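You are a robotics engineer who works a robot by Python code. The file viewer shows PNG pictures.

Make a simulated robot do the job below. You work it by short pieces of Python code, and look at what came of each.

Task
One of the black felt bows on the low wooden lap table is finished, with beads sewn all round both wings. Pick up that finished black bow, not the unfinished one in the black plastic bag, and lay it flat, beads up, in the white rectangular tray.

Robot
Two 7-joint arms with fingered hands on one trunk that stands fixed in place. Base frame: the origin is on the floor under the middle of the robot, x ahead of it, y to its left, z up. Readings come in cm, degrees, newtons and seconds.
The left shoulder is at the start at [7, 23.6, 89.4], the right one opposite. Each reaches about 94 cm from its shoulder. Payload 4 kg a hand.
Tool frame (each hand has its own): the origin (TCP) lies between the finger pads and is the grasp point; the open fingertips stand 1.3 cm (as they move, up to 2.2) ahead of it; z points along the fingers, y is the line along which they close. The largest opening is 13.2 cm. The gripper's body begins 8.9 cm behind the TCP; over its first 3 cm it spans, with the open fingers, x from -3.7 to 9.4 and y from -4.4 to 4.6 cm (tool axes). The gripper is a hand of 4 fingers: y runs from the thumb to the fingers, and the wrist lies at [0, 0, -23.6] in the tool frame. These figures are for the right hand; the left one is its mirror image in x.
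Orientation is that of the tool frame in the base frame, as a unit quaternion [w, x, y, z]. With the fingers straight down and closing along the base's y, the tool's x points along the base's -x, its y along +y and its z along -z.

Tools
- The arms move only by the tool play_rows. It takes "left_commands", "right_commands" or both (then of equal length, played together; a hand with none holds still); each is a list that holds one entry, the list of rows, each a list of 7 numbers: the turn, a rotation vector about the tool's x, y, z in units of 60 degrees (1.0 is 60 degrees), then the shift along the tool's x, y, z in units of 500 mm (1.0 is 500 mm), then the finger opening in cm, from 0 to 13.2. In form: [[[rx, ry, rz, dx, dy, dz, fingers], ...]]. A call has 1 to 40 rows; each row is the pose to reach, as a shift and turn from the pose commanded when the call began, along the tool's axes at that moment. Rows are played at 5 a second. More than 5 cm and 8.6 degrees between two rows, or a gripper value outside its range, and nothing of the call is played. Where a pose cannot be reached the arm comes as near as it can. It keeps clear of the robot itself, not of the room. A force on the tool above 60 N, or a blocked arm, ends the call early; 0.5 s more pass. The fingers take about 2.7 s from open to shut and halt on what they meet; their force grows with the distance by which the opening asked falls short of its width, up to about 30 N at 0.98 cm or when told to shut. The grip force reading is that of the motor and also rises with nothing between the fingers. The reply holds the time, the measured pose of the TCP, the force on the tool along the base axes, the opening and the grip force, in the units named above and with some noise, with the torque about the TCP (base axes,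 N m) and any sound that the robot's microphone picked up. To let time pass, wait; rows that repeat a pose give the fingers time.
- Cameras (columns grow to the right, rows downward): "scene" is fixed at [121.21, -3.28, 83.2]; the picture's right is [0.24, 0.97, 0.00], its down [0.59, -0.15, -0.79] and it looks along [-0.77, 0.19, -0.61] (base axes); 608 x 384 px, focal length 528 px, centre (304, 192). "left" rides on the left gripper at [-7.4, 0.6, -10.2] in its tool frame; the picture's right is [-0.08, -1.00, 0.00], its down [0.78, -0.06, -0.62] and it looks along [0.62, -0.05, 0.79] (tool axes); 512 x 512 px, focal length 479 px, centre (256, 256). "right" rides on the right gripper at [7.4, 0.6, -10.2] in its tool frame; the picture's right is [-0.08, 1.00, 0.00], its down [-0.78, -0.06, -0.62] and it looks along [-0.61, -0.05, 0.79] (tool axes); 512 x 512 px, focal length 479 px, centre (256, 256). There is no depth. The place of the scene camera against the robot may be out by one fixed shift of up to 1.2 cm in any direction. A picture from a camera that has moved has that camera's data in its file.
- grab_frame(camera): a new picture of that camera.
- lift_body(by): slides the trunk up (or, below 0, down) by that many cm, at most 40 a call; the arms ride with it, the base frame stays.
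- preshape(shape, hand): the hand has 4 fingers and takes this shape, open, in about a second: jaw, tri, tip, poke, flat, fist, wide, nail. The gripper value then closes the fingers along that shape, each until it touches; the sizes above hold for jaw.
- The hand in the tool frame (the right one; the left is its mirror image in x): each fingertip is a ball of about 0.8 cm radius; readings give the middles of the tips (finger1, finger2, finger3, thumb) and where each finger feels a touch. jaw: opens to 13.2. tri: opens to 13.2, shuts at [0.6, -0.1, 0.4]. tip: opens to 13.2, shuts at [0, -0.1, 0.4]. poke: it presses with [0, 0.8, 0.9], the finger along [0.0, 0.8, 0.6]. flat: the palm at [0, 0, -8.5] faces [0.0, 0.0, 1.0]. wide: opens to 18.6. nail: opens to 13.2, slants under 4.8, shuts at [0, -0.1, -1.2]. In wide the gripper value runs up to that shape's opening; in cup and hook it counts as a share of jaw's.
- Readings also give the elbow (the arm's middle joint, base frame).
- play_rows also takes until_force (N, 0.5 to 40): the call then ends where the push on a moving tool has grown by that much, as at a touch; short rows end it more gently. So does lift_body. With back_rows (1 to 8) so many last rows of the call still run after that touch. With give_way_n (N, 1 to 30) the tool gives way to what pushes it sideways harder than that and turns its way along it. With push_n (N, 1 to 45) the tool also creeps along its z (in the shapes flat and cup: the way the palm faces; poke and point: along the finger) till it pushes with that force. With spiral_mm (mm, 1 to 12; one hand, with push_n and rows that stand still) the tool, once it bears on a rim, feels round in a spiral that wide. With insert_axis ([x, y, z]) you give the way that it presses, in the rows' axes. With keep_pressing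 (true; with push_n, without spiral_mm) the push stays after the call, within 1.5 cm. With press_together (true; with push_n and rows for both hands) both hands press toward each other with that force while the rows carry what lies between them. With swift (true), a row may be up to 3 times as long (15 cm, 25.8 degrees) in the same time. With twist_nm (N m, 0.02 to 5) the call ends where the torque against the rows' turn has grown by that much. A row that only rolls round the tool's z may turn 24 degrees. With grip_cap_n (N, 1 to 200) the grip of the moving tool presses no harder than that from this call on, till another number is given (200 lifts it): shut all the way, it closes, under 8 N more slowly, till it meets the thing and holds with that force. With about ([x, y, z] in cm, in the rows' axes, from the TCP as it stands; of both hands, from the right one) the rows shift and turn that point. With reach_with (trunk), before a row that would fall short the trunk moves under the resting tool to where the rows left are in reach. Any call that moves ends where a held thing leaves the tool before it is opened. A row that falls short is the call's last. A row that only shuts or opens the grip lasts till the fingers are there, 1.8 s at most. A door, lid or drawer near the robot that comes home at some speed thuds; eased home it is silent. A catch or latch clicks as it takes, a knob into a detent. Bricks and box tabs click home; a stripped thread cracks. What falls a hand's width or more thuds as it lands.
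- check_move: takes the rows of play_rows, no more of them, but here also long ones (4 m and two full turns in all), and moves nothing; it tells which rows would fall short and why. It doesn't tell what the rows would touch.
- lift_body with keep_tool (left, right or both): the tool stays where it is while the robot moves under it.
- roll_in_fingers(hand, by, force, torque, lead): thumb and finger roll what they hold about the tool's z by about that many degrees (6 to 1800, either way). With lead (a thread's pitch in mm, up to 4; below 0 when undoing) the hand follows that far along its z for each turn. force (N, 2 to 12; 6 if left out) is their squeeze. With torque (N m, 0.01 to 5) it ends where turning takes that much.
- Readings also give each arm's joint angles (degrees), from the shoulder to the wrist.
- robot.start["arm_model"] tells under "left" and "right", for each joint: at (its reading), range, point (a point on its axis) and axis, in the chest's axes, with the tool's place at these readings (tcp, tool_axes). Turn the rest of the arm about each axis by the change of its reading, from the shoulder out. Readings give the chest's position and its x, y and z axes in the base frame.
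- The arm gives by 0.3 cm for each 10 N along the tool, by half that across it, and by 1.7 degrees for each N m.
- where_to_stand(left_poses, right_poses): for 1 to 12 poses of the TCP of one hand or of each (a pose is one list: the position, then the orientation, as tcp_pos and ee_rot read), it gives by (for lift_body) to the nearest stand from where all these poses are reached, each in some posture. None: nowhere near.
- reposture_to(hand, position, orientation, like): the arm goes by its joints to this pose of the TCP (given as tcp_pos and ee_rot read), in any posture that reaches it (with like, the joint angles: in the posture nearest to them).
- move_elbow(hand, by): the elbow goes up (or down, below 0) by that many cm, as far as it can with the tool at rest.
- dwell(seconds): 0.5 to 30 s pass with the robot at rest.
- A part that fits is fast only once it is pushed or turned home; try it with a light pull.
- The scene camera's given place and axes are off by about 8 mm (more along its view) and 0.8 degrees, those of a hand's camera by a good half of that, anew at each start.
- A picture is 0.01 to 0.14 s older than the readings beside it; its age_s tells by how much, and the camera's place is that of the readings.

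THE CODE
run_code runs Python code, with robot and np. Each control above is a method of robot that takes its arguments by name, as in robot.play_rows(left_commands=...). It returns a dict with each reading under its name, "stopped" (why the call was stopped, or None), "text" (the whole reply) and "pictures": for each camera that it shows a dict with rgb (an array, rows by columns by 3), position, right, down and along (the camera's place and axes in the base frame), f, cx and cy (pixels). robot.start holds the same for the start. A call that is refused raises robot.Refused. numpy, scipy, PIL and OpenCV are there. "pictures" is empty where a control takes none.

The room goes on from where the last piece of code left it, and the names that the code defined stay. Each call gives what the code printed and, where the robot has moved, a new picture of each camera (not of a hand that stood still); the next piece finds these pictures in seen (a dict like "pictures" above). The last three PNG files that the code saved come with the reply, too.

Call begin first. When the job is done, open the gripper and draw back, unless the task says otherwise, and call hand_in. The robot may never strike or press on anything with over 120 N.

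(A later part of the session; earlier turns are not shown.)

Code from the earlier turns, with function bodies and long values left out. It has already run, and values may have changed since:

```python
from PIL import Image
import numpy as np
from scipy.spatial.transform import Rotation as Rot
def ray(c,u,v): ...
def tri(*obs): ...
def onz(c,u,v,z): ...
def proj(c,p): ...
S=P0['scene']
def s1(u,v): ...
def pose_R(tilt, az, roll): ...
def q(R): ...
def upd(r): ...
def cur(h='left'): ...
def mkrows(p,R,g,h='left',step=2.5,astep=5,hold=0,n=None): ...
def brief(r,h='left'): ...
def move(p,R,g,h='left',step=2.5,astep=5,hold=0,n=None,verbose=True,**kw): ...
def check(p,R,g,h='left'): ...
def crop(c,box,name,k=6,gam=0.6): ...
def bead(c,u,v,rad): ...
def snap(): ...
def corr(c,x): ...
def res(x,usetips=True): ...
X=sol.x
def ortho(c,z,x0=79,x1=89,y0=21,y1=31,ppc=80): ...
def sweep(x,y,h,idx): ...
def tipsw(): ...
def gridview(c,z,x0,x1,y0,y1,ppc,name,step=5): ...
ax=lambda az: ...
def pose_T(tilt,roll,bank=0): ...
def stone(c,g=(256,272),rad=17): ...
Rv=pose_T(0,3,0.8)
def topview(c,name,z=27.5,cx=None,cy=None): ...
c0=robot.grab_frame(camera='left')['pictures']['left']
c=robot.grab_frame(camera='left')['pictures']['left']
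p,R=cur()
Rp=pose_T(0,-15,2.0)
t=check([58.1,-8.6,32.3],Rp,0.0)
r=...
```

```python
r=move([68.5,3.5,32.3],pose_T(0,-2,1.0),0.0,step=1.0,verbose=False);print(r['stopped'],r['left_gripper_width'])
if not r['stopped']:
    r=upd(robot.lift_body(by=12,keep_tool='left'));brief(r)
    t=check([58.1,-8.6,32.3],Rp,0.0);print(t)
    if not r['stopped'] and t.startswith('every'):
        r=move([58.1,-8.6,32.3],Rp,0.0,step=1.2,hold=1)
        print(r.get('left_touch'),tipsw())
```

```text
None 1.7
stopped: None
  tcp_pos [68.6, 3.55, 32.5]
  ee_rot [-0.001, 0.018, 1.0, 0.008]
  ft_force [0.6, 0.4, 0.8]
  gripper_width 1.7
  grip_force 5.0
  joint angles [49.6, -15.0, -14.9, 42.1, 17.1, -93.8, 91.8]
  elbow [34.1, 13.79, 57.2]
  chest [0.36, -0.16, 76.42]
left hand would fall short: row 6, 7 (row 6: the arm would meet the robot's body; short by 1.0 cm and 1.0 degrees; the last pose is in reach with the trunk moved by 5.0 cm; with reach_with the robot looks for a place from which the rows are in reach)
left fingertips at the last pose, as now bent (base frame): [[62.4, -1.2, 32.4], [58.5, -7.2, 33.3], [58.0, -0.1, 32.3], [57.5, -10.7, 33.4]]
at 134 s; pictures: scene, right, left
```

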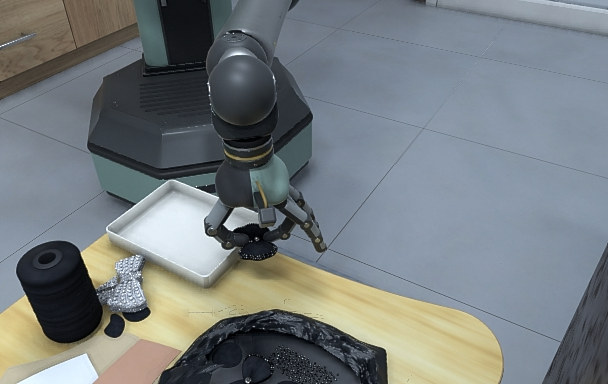

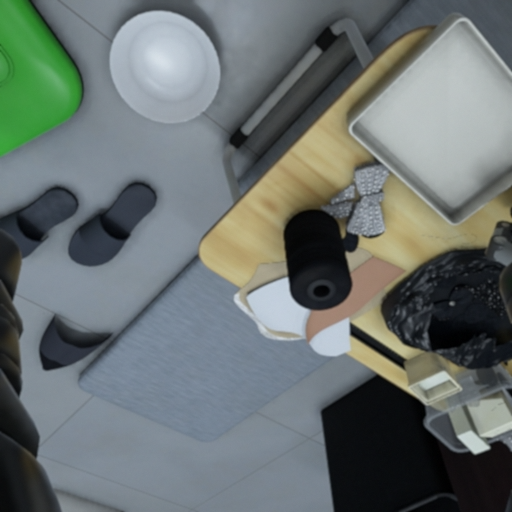

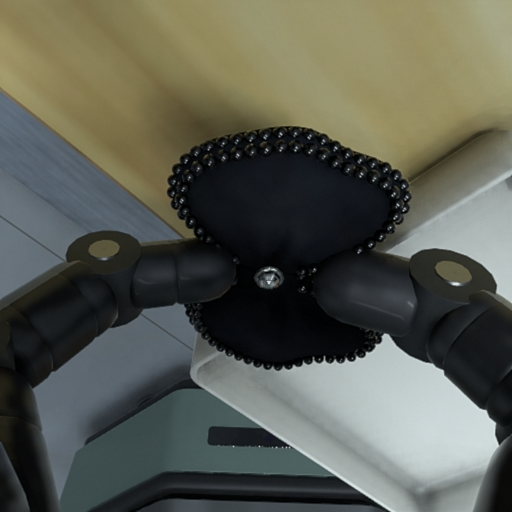

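```python
r=move([62.5,-3.0,32.3],pose_T(0,-9,1.5),0.0,step=1.0,verbose=False);print(r['stopped'],r['left_gripper_width'],r['left_tcp_pos'])
if not r['stopped']:
    r=upd(robot.move_elbow(hand='left',by=5));brief(r)
    print(check([58.1,-8.6,32.3],Rp,0.0));print(check([58.1,-8.6,27.0],Rp,0.0))
```

```text
None 1.69 [62.48, -3.03, 32.23]
stopped: None
  tcp_pos [62.7, -2.93, 32.13]
  ee_rot [0.0, 0.077, 0.997, 0.011]
  ft_force [-1.3, 0.1, 0.2]
  gripper_width 1.69
  grip_force 5.0
  joint angles [54.6, -15.1, -13.1, 33.7, -70.6, -89.0, 171.6]
  elbow [35.93, 13.62, 59.59]
  chest [0.36, -0.17, 76.43]
left hand would fall short: row 2, 3 (row 2: the arm would meet the robot's body; short by 1.2 cm and 1.0 degrees; the last pose is in reach with the trunk moved by 5.0 cm; with reach_with the robot looks for a place from which the rows are in reach)
left fingertips at the last pose, as now bent (base frame): [[62.2, -1.3, 32.5], [58.3, -7.2, 33.5], [57.8, -0.1, 32.4], [57.3, -10.7, 33.5]]
every row is in reach
left fingertips at the last pose, as now bent (base frame): [[62.3, -1.3, 27.2], [58.3, -7.2, 28.2], [57.8, -0.1, 27.1], [57.3, -10.7, 28.2]]
at 138 s; pictures: scene, left
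```

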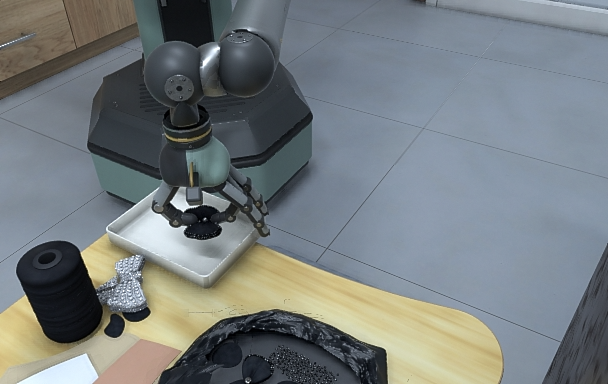

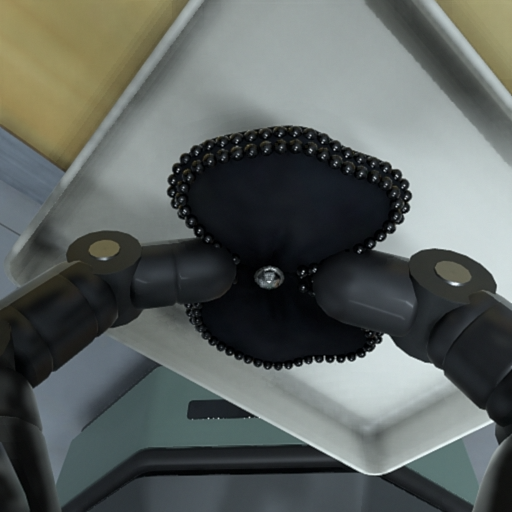

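```python
cc=corr(seen['left'],X)
print('A',onz(cc,373,474,29.4),tri((cc,373,474),(S,515/3,540/3)))
print('B',onz(cc,8,266,29.4))
print('edge BC',onz(cc,95,150,29.4),onz(cc,200,0,29.4),'edge CD',onz(cc,428,0,29.4),onz(cc,512,90,29.4),'edge AB',onz(cc,200,384,29.4),'edge AD',onz(cc,490,424,29.4))
r=upd(robot.lift_body(by=3.5,keep_tool='left'));brief(r)
print(check([58.1,-8.6,31.7],Rp,0.0));print(check([58.1,-8.6,27.0],Rp,0.0))
```

```text
A [45.61 -7.44 29.4 ] (array([44.43, -7.59, 28.82]), [0.06, 0.06])
B [60.11  6.27 29.4 ]
edge BC [64.2   2.06 29.4 ] [67.88 -1.53 29.4 ] edge CD [67.53 -6.97 29.4 ] [65.23 -9.5  29.4 ] edge AB [53.34  0.49 29.4 ] edge AD [ 49.84 -12.38  29.4 ]
stopped: None
  tcp_pos [62.57, -3.04, 32.23]
  ee_rot [0.001, 0.077, 0.997, 0.011]
  ft_force [-0.7, 0.4, -0.4]
  gripper_width 1.69
  grip_force 5.5
  joint angles [53.4, -13.6, -20.2, 31.9, -61.8, -81.8, 165.5]
  elbow [35.72, 14.32, 62.2]
  chest [0.3, -0.17, 79.84]
every row is in reach
left fingertips at the last pose, as now bent (base frame): [[62.4, -1.2, 31.8], [58.4, -7.1, 32.8], [57.9, 0.0, 31.7], [57.4, -10.6, 32.8]]
every row is in reach
left fingertips at the last pose, as now bent (base frame): [[62.4, -1.2, 27.1], [58.4, -7.1, 28.1], [57.9, 0.0, 27.0], [57.4, -10.6, 28.1]]
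at 139 s; pictures: scene, right
```

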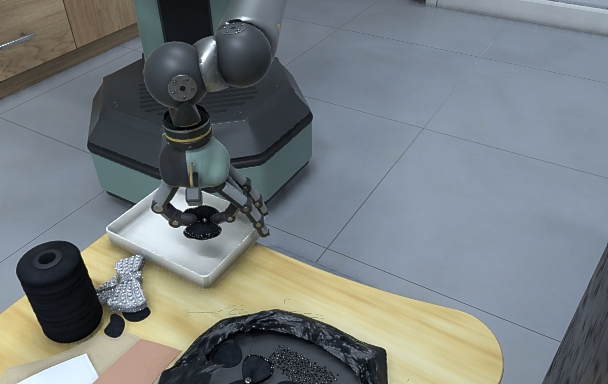

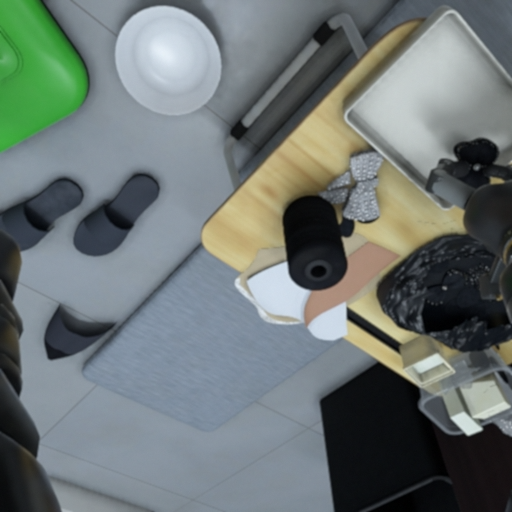

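```python
r=move([57.8,-8.7,31.7],Rp,0.0,step=0.8,hold=1)
if not r['stopped']:
    r=move([57.8,-8.7,28.8],Rp,0.0,step=0.4,until_force=2.5,verbose=False);print(r['stopped'],r['left_tcp_pos'],r.get('left_touch'))
    if not r['stopped']:
        r=move([57.8,-8.7,27.3],Rp,0.0,step=0.1,until_force=1.5)
        print(r['left_fingertips'],r.get('left_touch'),tipsw())
crop(robot.grab_frame(camera='scene')['pictures']['scene'],(95,150,285,300),'a.png',6,1.0)
```

```text
stopped: None
  tcp_pos [57.69, -8.69, 31.68]
  ee_rot [0.001, 0.131, 0.991, 0.022]
  ft_force [-0.7, -0.3, -0.6]
  gripper_width 1.67
  grip_force 5.0
  joint angles [50.8, -18.3, -25.7, 34.0, -68.3, -82.7, 173.1]
  elbow [34.16, 11.55, 61.51]
  chest [0.29, -0.18, 79.87]
None [57.88, -8.62, 28.73] [None, [-0.01, 1.18, -0.48], None, [-0.12, -1.67, -0.71]]
stopped: stopped in row 12 (left hand): the force on the tool changed by as much as was asked; the commanded pose now lies on the row's line, as far along as the tool got
  tcp_pos [57.77, -8.65, 27.91]
  ee_rot [0.002, 0.13, 0.991, 0.018]
  ft_force [-0.5, 0.2, 1.4]
  gripper_width 1.67
  grip_force 4.8
  joint angles [47.1, -17.3, -29.1, 34.8, -53.5, -79.7, 160.1]
  elbow [33.15, 11.76, 59.79]
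  chest [0.28, -0.19, 79.85]
[[-2.32, 8.2, 0.11], [-0.03, 1.47, -1.05], [2.29, 8.3, 0.12], [-0.04, -2.16, -1.12]] [[-2.27, 8.18, 0.85], [0.01, 1.11, -0.38], [2.31, 8.28, 0.83], [-0.08, -1.7, -0.67]] [array([62.13, -1.33, 28.1 ]), array([58.17, -7.28, 29.01]), array([ 5.770e+01, -4.000e-02,  2.809e+01]), array([ 57.24, -10.79,  28.95])]
at 147 s; pictures: scene, left, a.png
```

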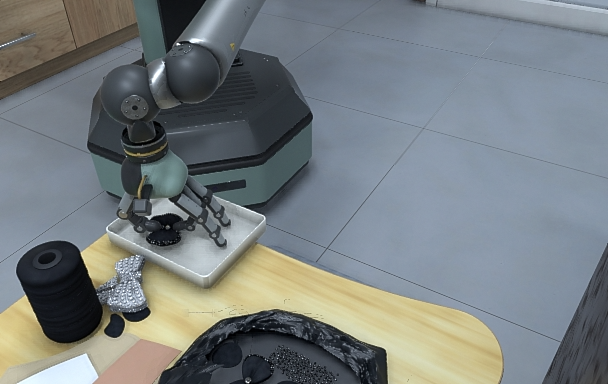

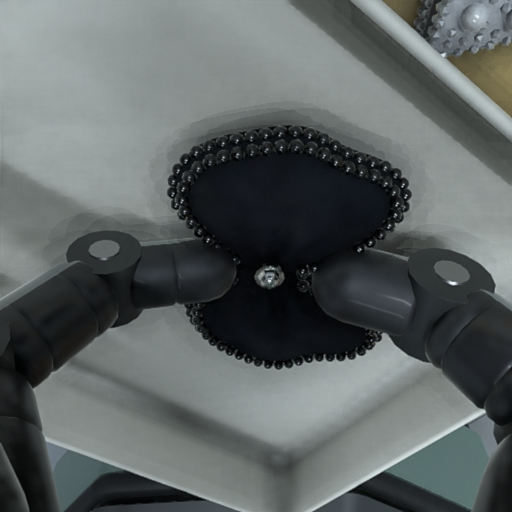

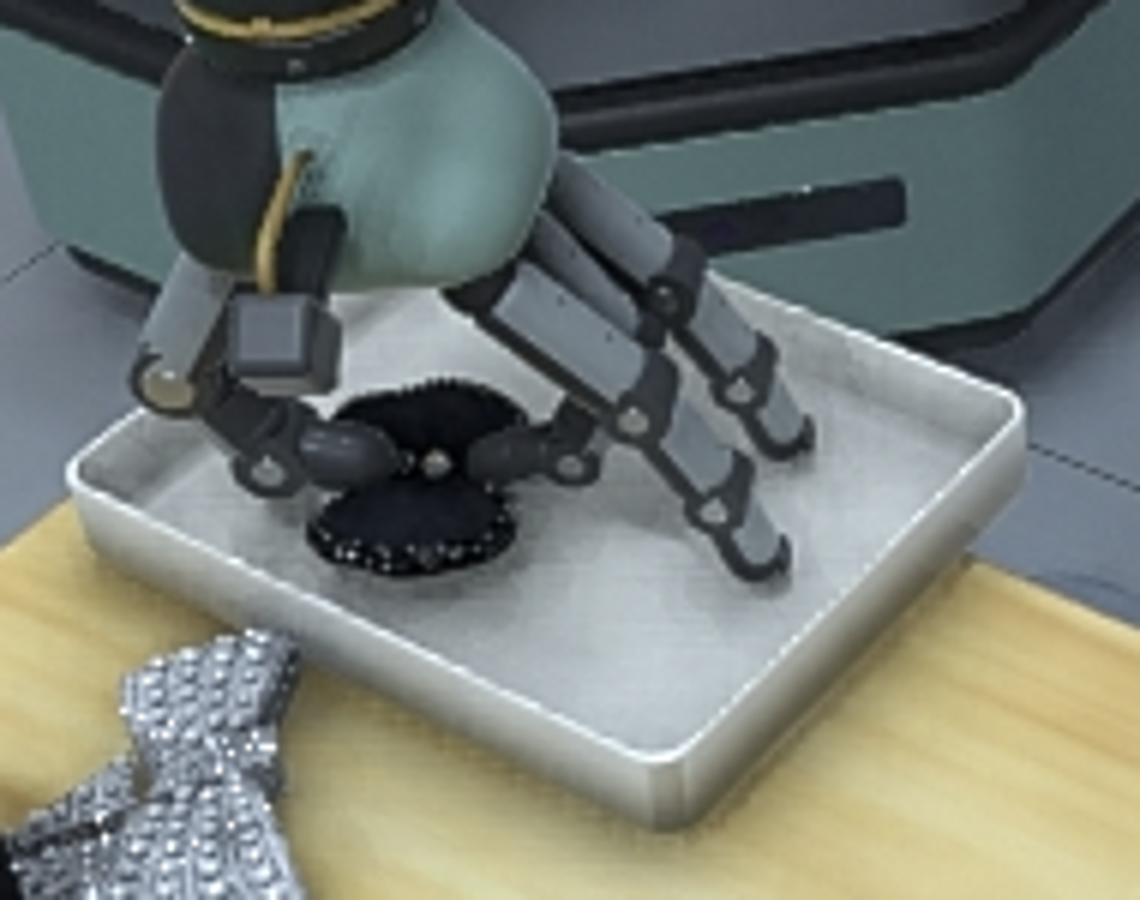

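```python
p,R=cur();piv=p+R.apply([0,8.25,0.85])
dR=Rot.from_rotvec(3.3*ax(-15),degrees=True)
r=move(piv+dR.apply(p-piv)+[0,0,0.03],dR*R,0.0,n=8,until_force=2)
print(r['left_fingertips'],r.get('left_touch'),tipsw())
r=upd(robot.play_rows(left_commands=[[[0,0,0,0,0,0,g] for g in (1.5,1.9,2.3,2.7,3.1,3.5,3.5,3.5)]]))
brief(r);print(r['left_fingertips'],r.get('left_touch'),tipsw())
crop(robot.grab_frame(camera='scene')['pictures']['scene'],(95,150,285,300),'a.png',6,1.0)
```

```text
stopped: None
  tcp_pos [57.74, -8.77, 27.53]
  ee_rot [0.005, 0.13, 0.99, 0.045]
  ft_force [0.3, -0.3, 0.4]
  gripper_width 1.67
  grip_force 4.7
  joint angles [51.0, -18.5, -35.5, 28.3, -54.9, -75.3, 164.8]
  elbow [33.69, 10.76, 61.86]
  chest [0.27, -0.19, 79.85]
[[-2.32, 8.2, 0.11], [-0.03, 1.47, -1.05], [2.29, 8.3, 0.12], [-0.04, -2.16, -1.12]] [[-2.28, 8.25, 0.76], [0.0, 1.09, -0.38], [2.25, 8.28, 0.74], [-0.04, -1.69, -0.72]] [array([62.09, -1.47, 28.16]), array([58.12, -7.46, 28.71]), array([57.66, -0.18, 28.17]), array([ 57.2 , -10.96,  28.45])]
stopped: None
  tcp_pos [57.69, -8.6, 27.45]
  ee_rot [0.005, 0.13, 0.991, 0.044]
  ft_force [0.0, -0.6, 0.2]
  gripper_width 3.7
  grip_force 0.0
  joint angles [51.0, -18.4, -35.4, 28.3, -55.0, -75.2, 164.8]
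  elbow [33.79, 10.92, 61.59]
  chest [0.28, -0.19, 79.85]
[[-2.31, 9.87, -0.95], [-0.03, 2.49, -1.11], [2.32, 10.18, -1.17], [0.01, -2.98, -1.24]] [None, None, None, [-0.28, -2.59, -0.55]] [array([62.44,  0.22, 29.27]), array([58.34, -6.31, 28.78]), array([58.04,  1.69, 29.52]), array([ 56.89, -11.57,  28.42])]
at 153 s; pictures: scene, left, a.png
```

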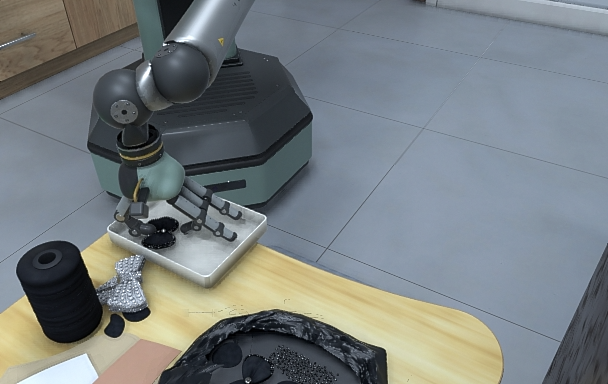

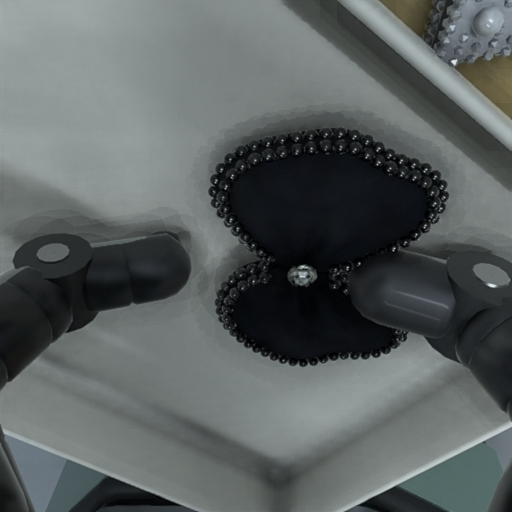

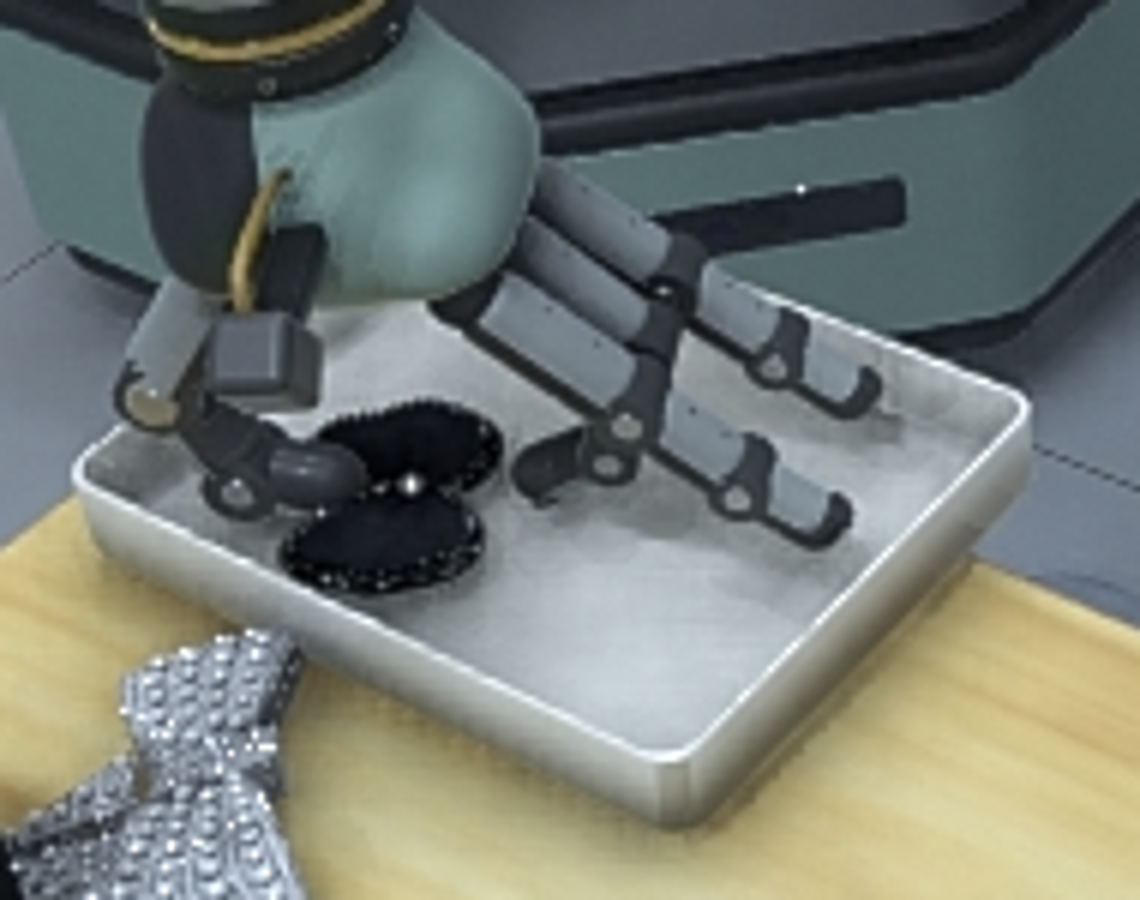

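```python
crop(seen['left'],(190,110,480,390),'c.png',3,0.5)
p,R=cur()
r=move(p+[0,0,0.8],R,3.5,n=5,hold=3)
print(r['left_fingertips'],r.get('left_touch'),tipsw())
c=robot.grab_frame(camera='left')['pictures']['left'];crop(c,(190,110,480,390),'b.png',3,0.5)
crop(robot.grab_frame(camera='scene')['pictures']['scene'],(105,190,225,270),'a.png',8,0.7)
```

```text
stopped: None
  tcp_pos [57.69, -8.65, 28.16]
  ee_rot [0.006, 0.13, 0.991, 0.043]
  ft_force [0.4, -0.6, -0.7]
  gripper_width 3.63
  grip_force 0.1
  joint angles [50.9, -18.4, -34.2, 29.5, -56.9, -76.8, 166.3]
  elbow [33.64, 11.1, 61.62]
  chest [0.29, -0.19, 79.85]
[[-2.28, 10.1, -1.1], [-0.03, 2.49, -1.11], [2.32, 10.18, -1.17], [-0.02, -2.84, -1.18]] [None, None, None, [-0.15, -2.36, -0.56]] [array([62.46,  0.39, 30.13]), array([58.33, -6.35, 29.48]), array([58.04,  1.65, 30.21]), array([ 56.95, -11.49,  29.09])]
at 155 s; pictures: scene, left, c.png, b.png, a.png
```

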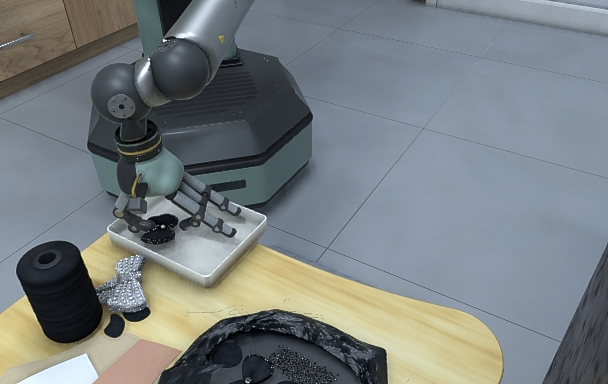

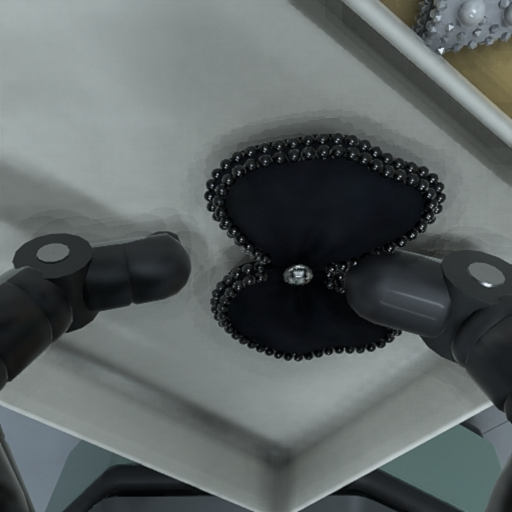

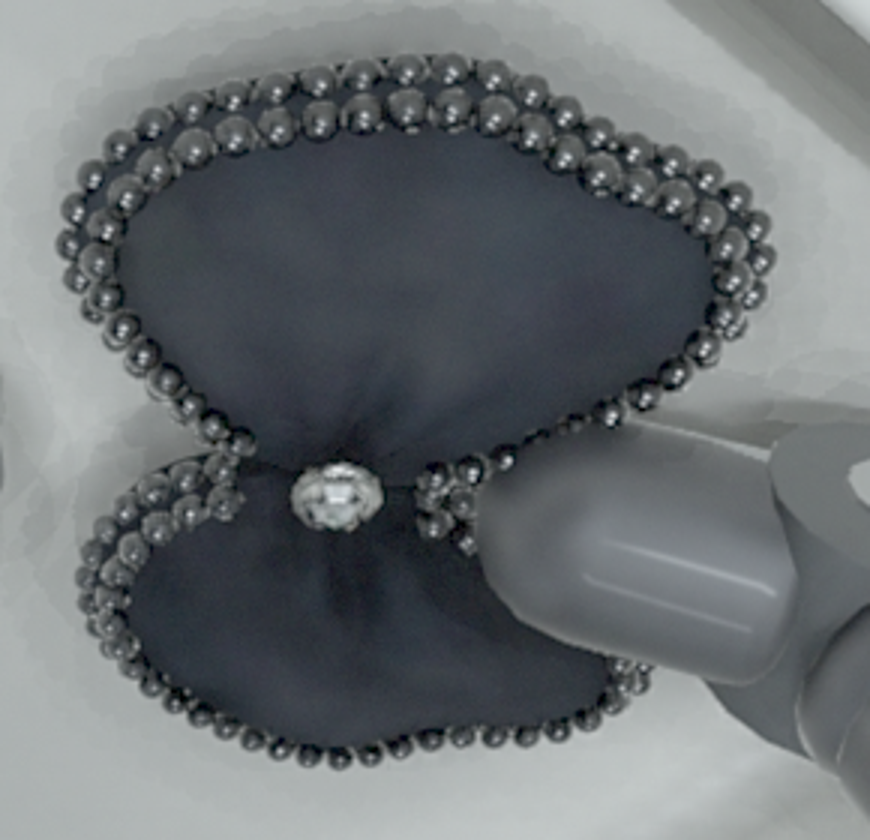

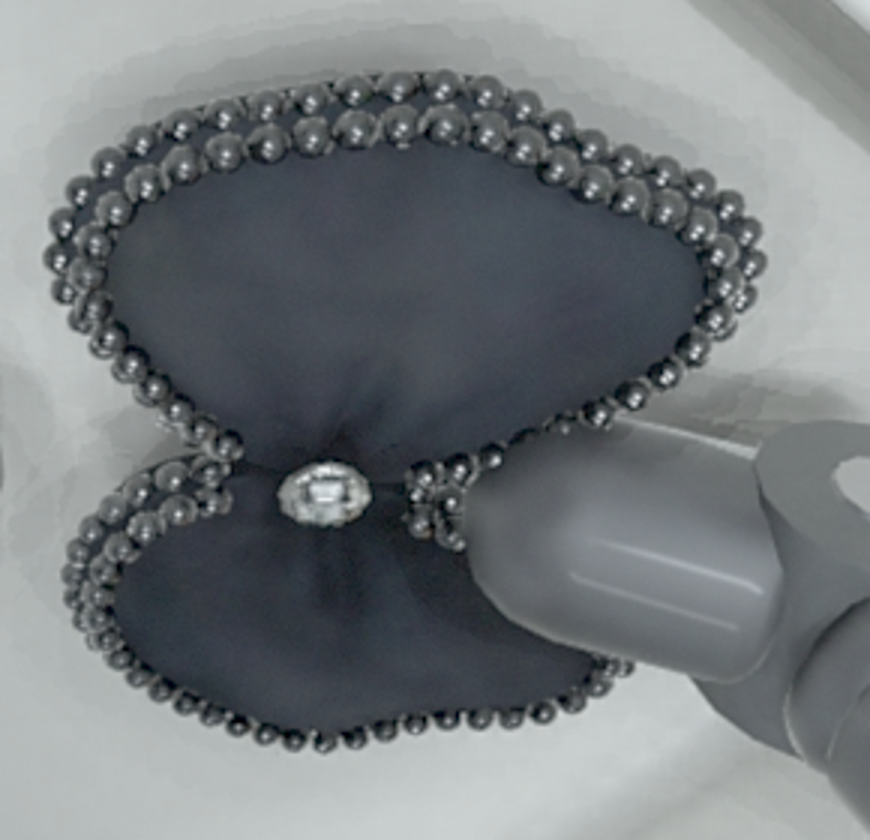

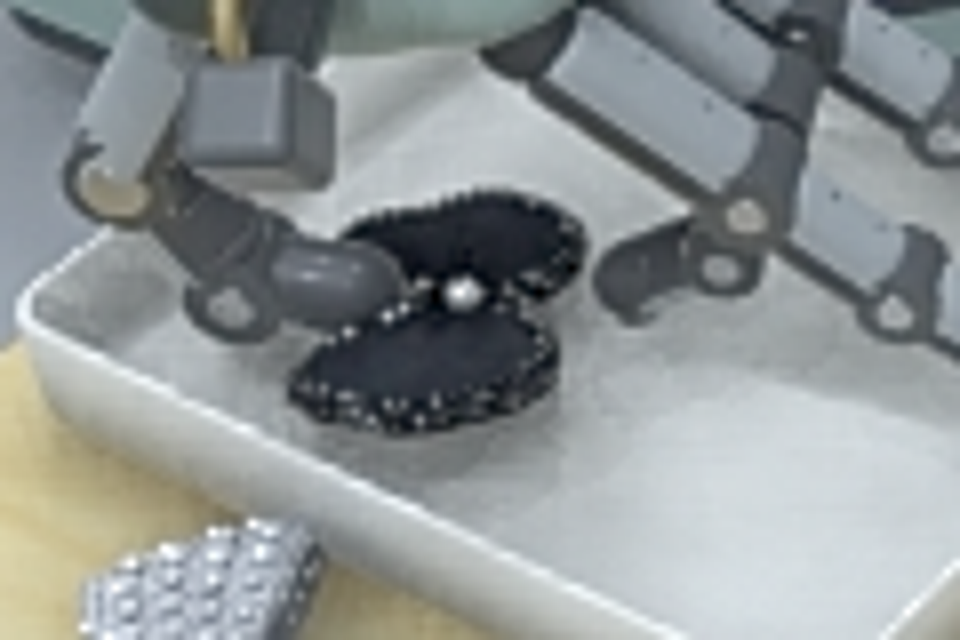

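```python
Rl=pose_T(0,-15,0.6)
print(check([57.9,-7.9,26.8],Rl,3.5).split('\n')[0])
r=move([57.9,-7.9,28.0],Rl,3.5,n=8,verbose=False,until_force=2.5);print(r['stopped'],r['left_tcp_pos'],r.get('left_touch'))
r=move([57.9,-7.9,26.7],Rl,3.5,step=0.1,until_force=1.5)
print(r['left_fingertips'],r.get('left_touch'),tipsw())
c=robot.grab_frame(camera='left')['pictures']['left'];crop(c,(150,110,480,390),'b.png',3,0.5)
crop(robot.grab_frame(camera='scene')['pictures']['scene'],(105,190,265,280),'a.png',7,0.7)
```

```text
every row is in reach
None [57.97, -7.99, 28.13] [None, None, None, [-0.19, -2.51, -0.59]]
stopped: stopped in row 12 (left hand): the force on the tool changed by as much as was asked; the commanded pose now lies on the row's line, as far along as the tool got
  tcp_pos [57.88, -8.05, 27.27]
  ee_rot [-0.001, 0.13, 0.992, 0.005]
  ft_force [-0.7, 0.1, 0.3]
  gripper_width 3.61
  grip_force 0.1
  joint angles [43.7, -16.3, -25.8, 38.5, -48.8, -81.6, 153.1]
  elbow [32.01, 12.29, 58.16]
  chest [0.3, -0.2, 79.94]
[[-2.28, 10.1, -1.1], [-0.03, 2.49, -1.11], [2.32, 10.18, -1.17], [-0.02, -2.84, -1.18]] [None, None, None, [-0.12, -2.38, -0.44]] [array([62.69,  1.11, 28.46]), array([58.55, -5.66, 28.4 ]), array([58.26,  2.37, 28.55]), array([ 57.17, -10.81,  28.42])]
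at 160 s; pictures: scene, left, b.png, a.png
```

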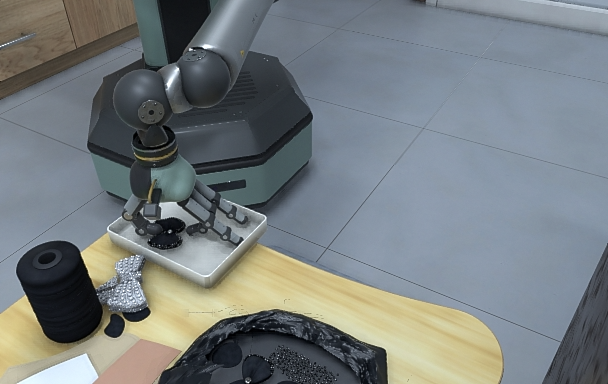

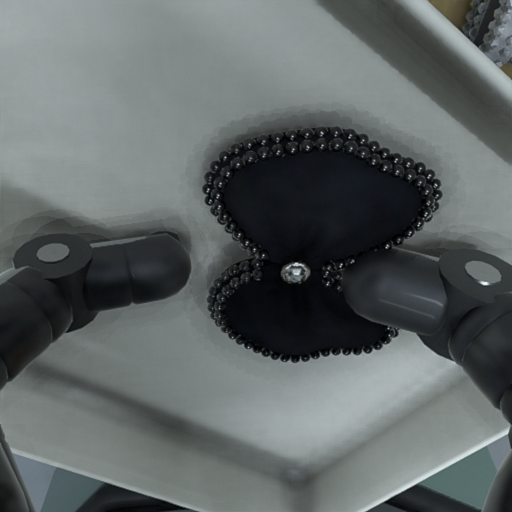

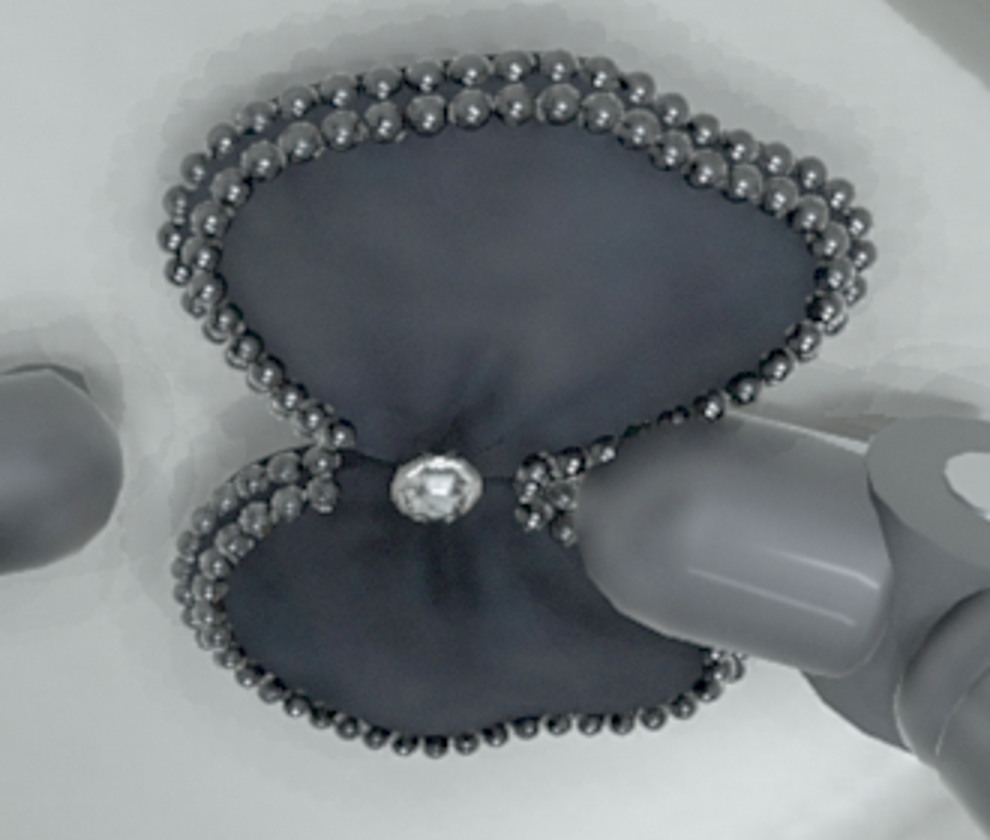

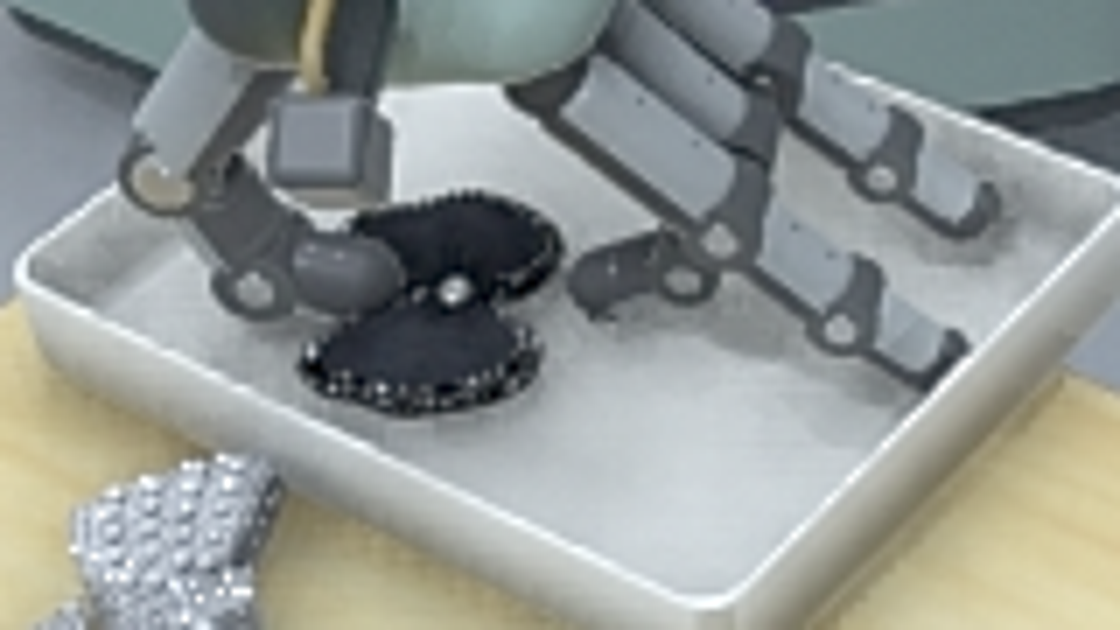

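```python
yd=np.array([np.sin(np.radians(15)),np.cos(np.radians(15)),0])
p,R=cur();print(stone(seen['left'],(296,272),18))
r=move(p+[0,0,-0.13],R,3.5,n=2,hold=2,verbose=False);print(r['left_tcp_pos'],r.get('left_touch'),r.get('left_mean force'))
p,R=cur()
r=move(p-0.9*yd,R,3.5,n=6,hold=2,until_force=4)
print(r['left_fingertips'],r.get('left_touch'),r.get('left_mean force'))
c=robot.grab_frame(camera='left')['pictures']['left'];crop(c,(150,110,480,390),'b.png',3,0.5)
crop(robot.grab_frame(camera='scene')['pictures']['scene'],(105,190,265,280),'a.png',7,0.7)
```

```text
[295.1 272.4]
[57.8, -7.94, 27.06] [None, None, None, [-0.15, -2.45, -0.53]] [0.76, 0.49, 1.62]
stopped: None
  tcp_pos [57.65, -8.84, 27.14]
  ee_rot [-0.001, 0.13, 0.992, 0.004]
  ft_force [0.5, 0.6, 3.4]
  gripper_width 3.68
  grip_force 0.0
  joint angles [45.6, -17.0, -27.9, 35.5, -50.8, -79.0, 156.5]
  elbow [32.46, 12.09, 58.91]
  chest [0.28, -0.2, 79.91]
[[-2.28, 10.1, -1.1], [-0.03, 2.49, -1.11], [2.32, 10.18, -1.17], [-0.04, -3.02, -1.19]] [None, None, None, [-0.2, -2.55, -0.53]] [0.21, 0.73, 1.57]
at 163 s; pictures: scene, left, b.png, a.png
```

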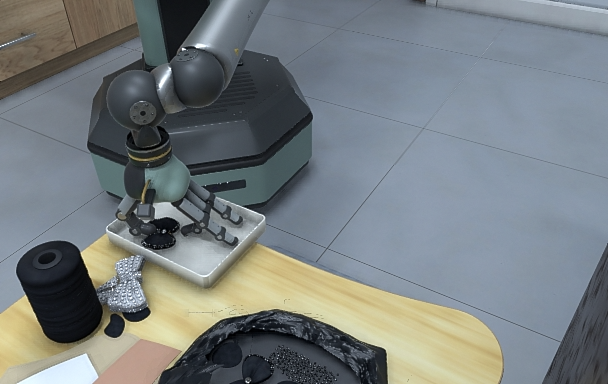

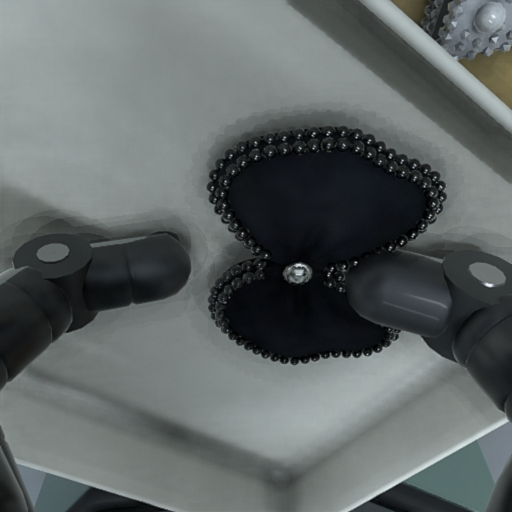

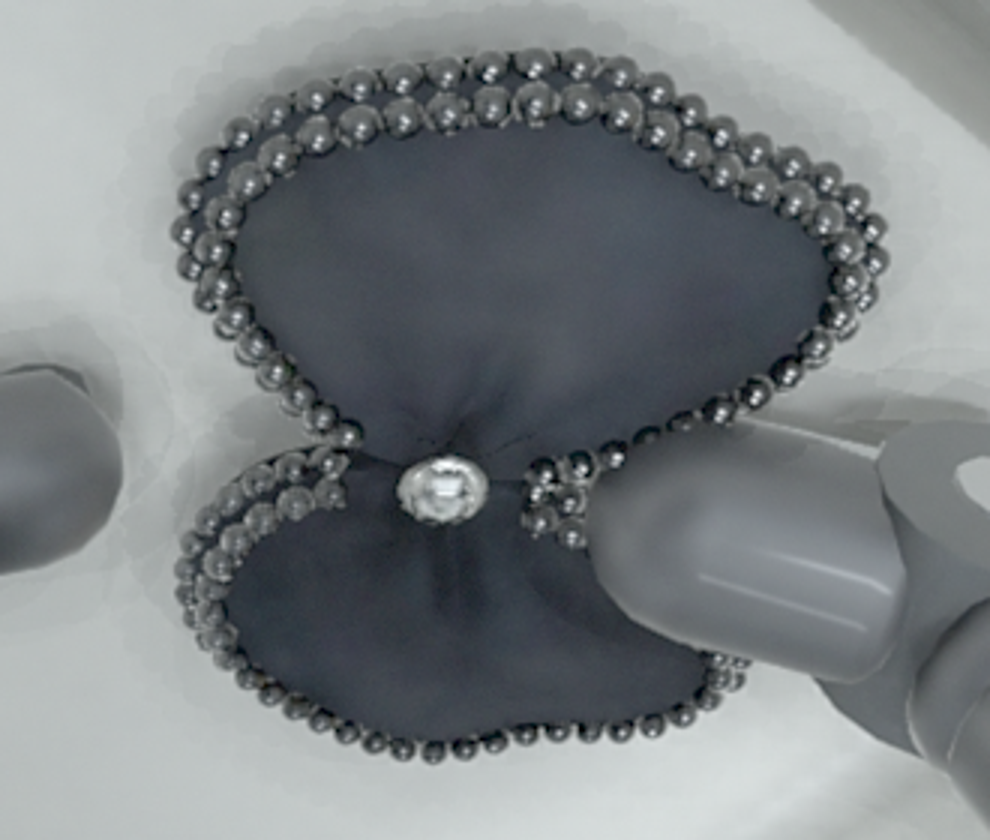

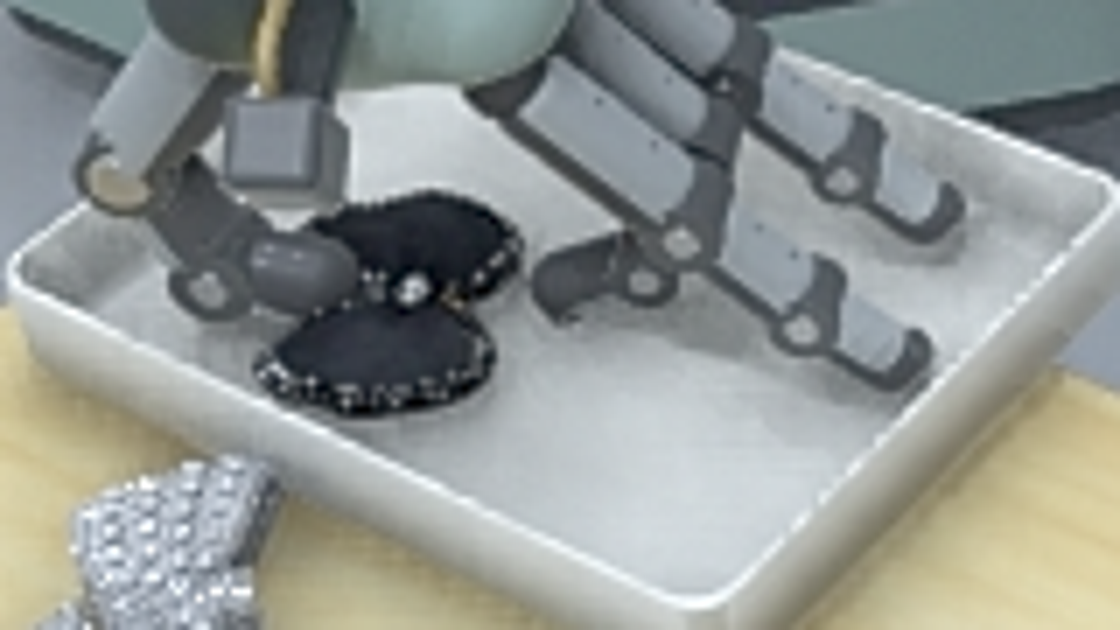

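```python
p,R=cur()
r=move(p+[0,0,0.45],R,3.5,n=2,verbose=False)
r=move([57.95,-7.8,27.6],Rl,3.5,n=4,verbose=False)
log=[]
for g in (4.6,5.0,5.4):
    r=upd(robot.play_rows(left_commands=[[[0,0,0,0,0,0,g]]*3]))
    T=tipsw();print(g,r['left_tcp_pos'],r['left_gripper_width'],r['left_fingertips'][1],r['left_fingertips'][3],r.get('left_touch'),r.get('left_mean force'),T[3])
    log.append(robot.grab_frame(camera='left')['pictures']['left']['rgb'])
    zl=min(T[3][2],T[1][2]+0.1)
    if zl<28.75:
        p,R=cur();r=move(p+[0,0,28.85-zl],R,g,n=2,verbose=False)
Image.fromarray(np.hstack(log)).save('b.png')
crop(robot.grab_frame(camera='scene')['pictures']['scene'],(105,190,265,280),'a.png',7,0.7)
```

```text
4.6 [58.06, -7.73, 27.59] 4.84 [-0.05, 3.1, -1.13] [0.06, -3.46, -1.14] None [0.27, 0.29, -0.09] [ 57.11 -11.07  28.7 ]
5.0 [58.01, -7.68, 27.74] 4.97 [-0.03, 3.25, -0.96] [-0.01, -3.35, -1.11] None [-0.27, 0.14, 0.08] [ 57.15 -10.93  28.82]
5.4 [58.01, -7.68, 27.74] 5.3 [0.04, 3.53, -0.74] [-0.01, -3.59, -0.95] None [0.05, -0.03, -0.01] [ 57.1  -11.16  28.66]
at 169 s; pictures: scene, left, b.png, a.png
```

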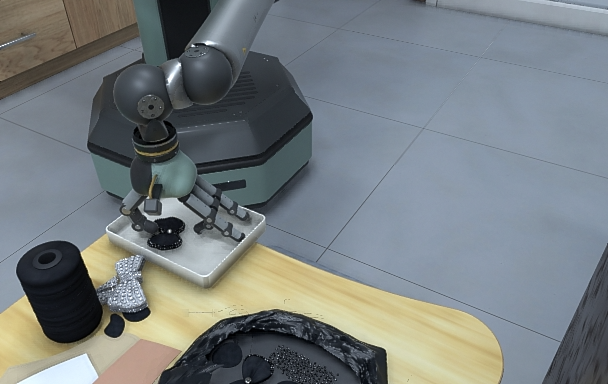

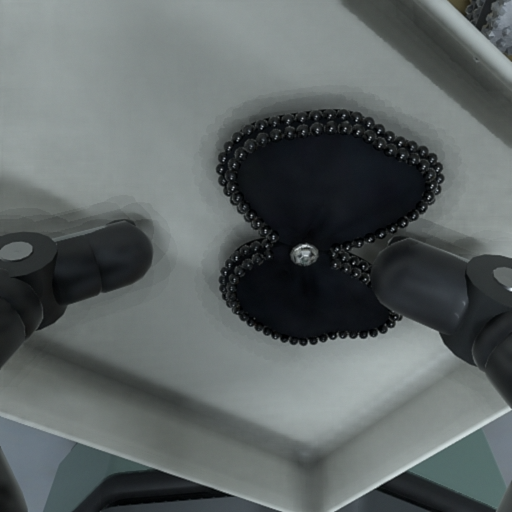

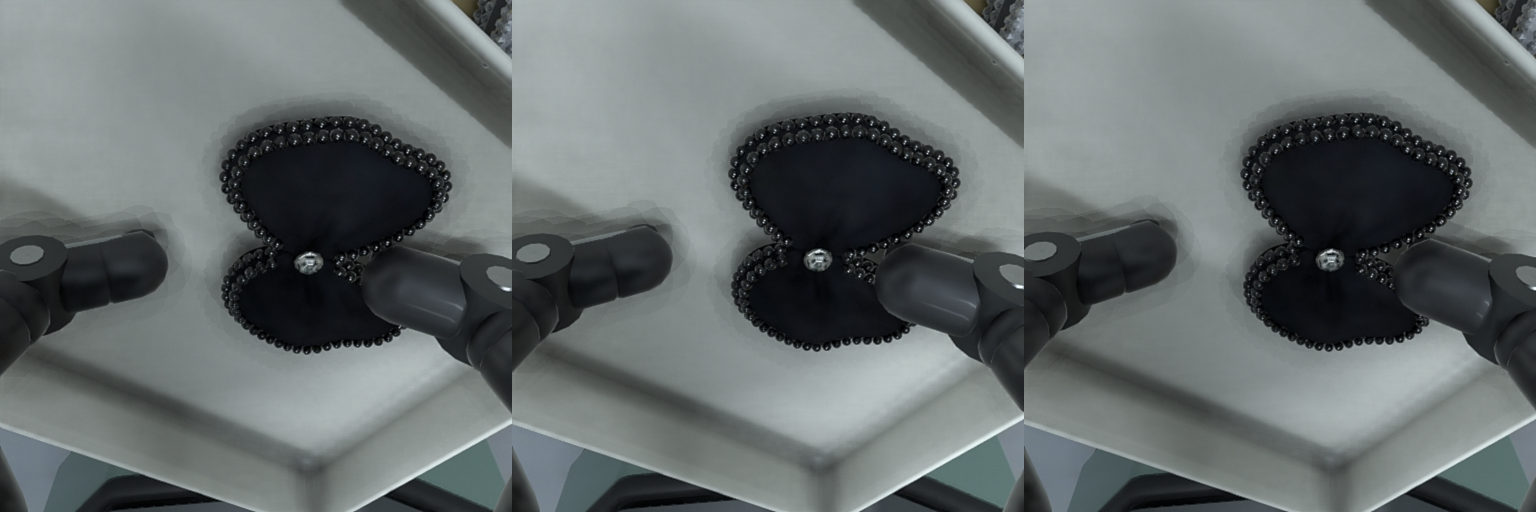

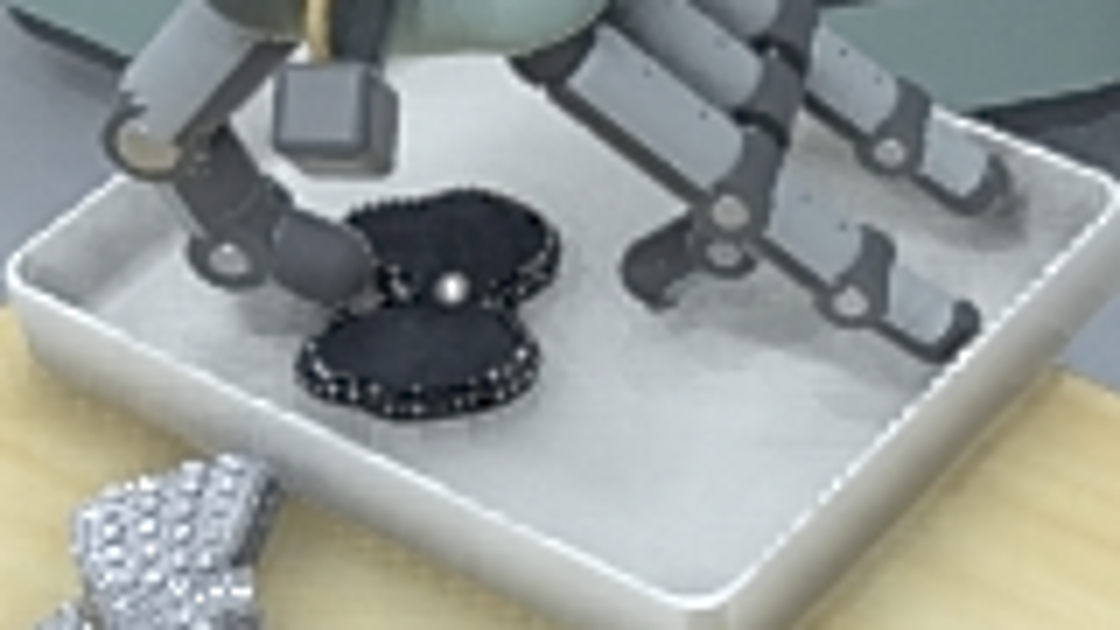

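```python
p,R=cur()
print(check(p+[0,0,4.5],R,5.4).split('\n')[0])
r=move(p+[0,0,4.5],R,5.4,step=0.5,until_force=4);print(r.get('left_touch'))
t=check([60,0,41],pose_T(8,-10),5.4);print(t.split('\n')[0])
if t.startswith('every') and not r['stopped']:
    r=move([60,0,41],pose_T(8,-10),5.4,step=1.5)
```

```text
every row is in reach
stopped: None
  tcp_pos [57.93, -7.72, 32.48]
  ee_rot [-0.001, 0.13, 0.992, 0.005]
  ft_force [-0.5, 0.4, 0.0]
  gripper_width 5.31
  grip_force 0.1
  joint angles [48.5, -17.8, -19.4, 38.1, -70.4, -87.0, 171.4]
  elbow [33.48, 12.1, 60.55]
  chest [0.31, -0.2, 79.94]
None
left hand would fall short: row 1, 2, 3, 4, 5 (row 1: the arm would meet the robot's body; short by 1.6 cm and 1.0 degrees; another posture of the arm reaches the last pose; with reach_with the robot looks for a place from which the rows are in reach)
at 171 s; pictures: scene, left
```

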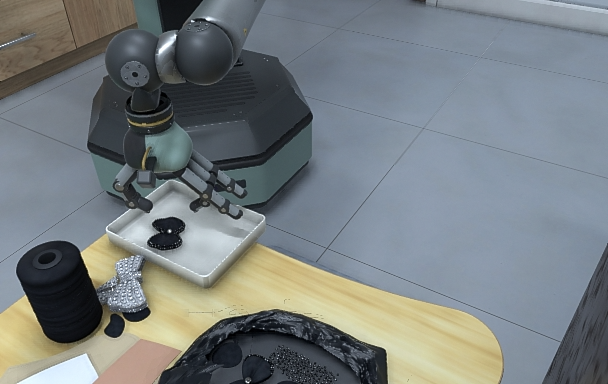

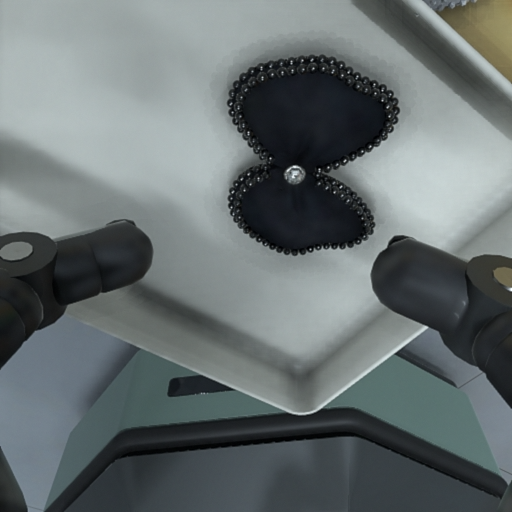

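```python
r=upd(robot.lift_body(by=16));brief(r)
t=check([56,12,50],pose_T(10,-5),13.2);print(t.split('\n')[0])
if t.startswith('every'): r=move([56,12,50],pose_T(10,-5),13.2,step=2)
else: r=upd(robot.play_rows(left_commands=[[[0,0,0,0,0,0,13.2]]*4]))
upd(robot.dwell(seconds=2))
sF=robot.grab_frame(camera='scene')['pictures']['scene']
a=S['rgb'][160:];b=sF['rgb'][160:]
d=np.clip(np.abs(a.astype(int)-b.astype(int))*3,0,255).astype('uint8')
Image.fromarray(np.vstack([a,b,d])).resize((1216,1344),Image.LANCZOS).save('a.png')
crop(sF,(95,170,285,300),'b.png',6,0.8)
```

```text
stopped: None
  tcp_pos [58.06, -7.83, 48.47]
  ee_rot [0.002, 0.13, 0.992, 0.005]
  ft_force [0.1, -0.3, 0.5]
  gripper_width 5.31
  grip_force 0.0
  joint angles [48.0, -17.9, -19.1, 39.1, -70.8, -87.7, 171.6]
  elbow [33.42, 12.01, 76.05]
  chest [0.31, -0.23, 95.86]
left hand would fall short: row 1, 2, 3, 4, 5, 6, 7, 8 (row 1: the arm would meet the robot's body; short by 1.1 cm and 1.0 degrees; another posture of the arm reaches the last pose; with reach_with the robot looks for a place from which the rows are in reach)
at 178 s; pictures: scene, right, left, a.png, b.png
```

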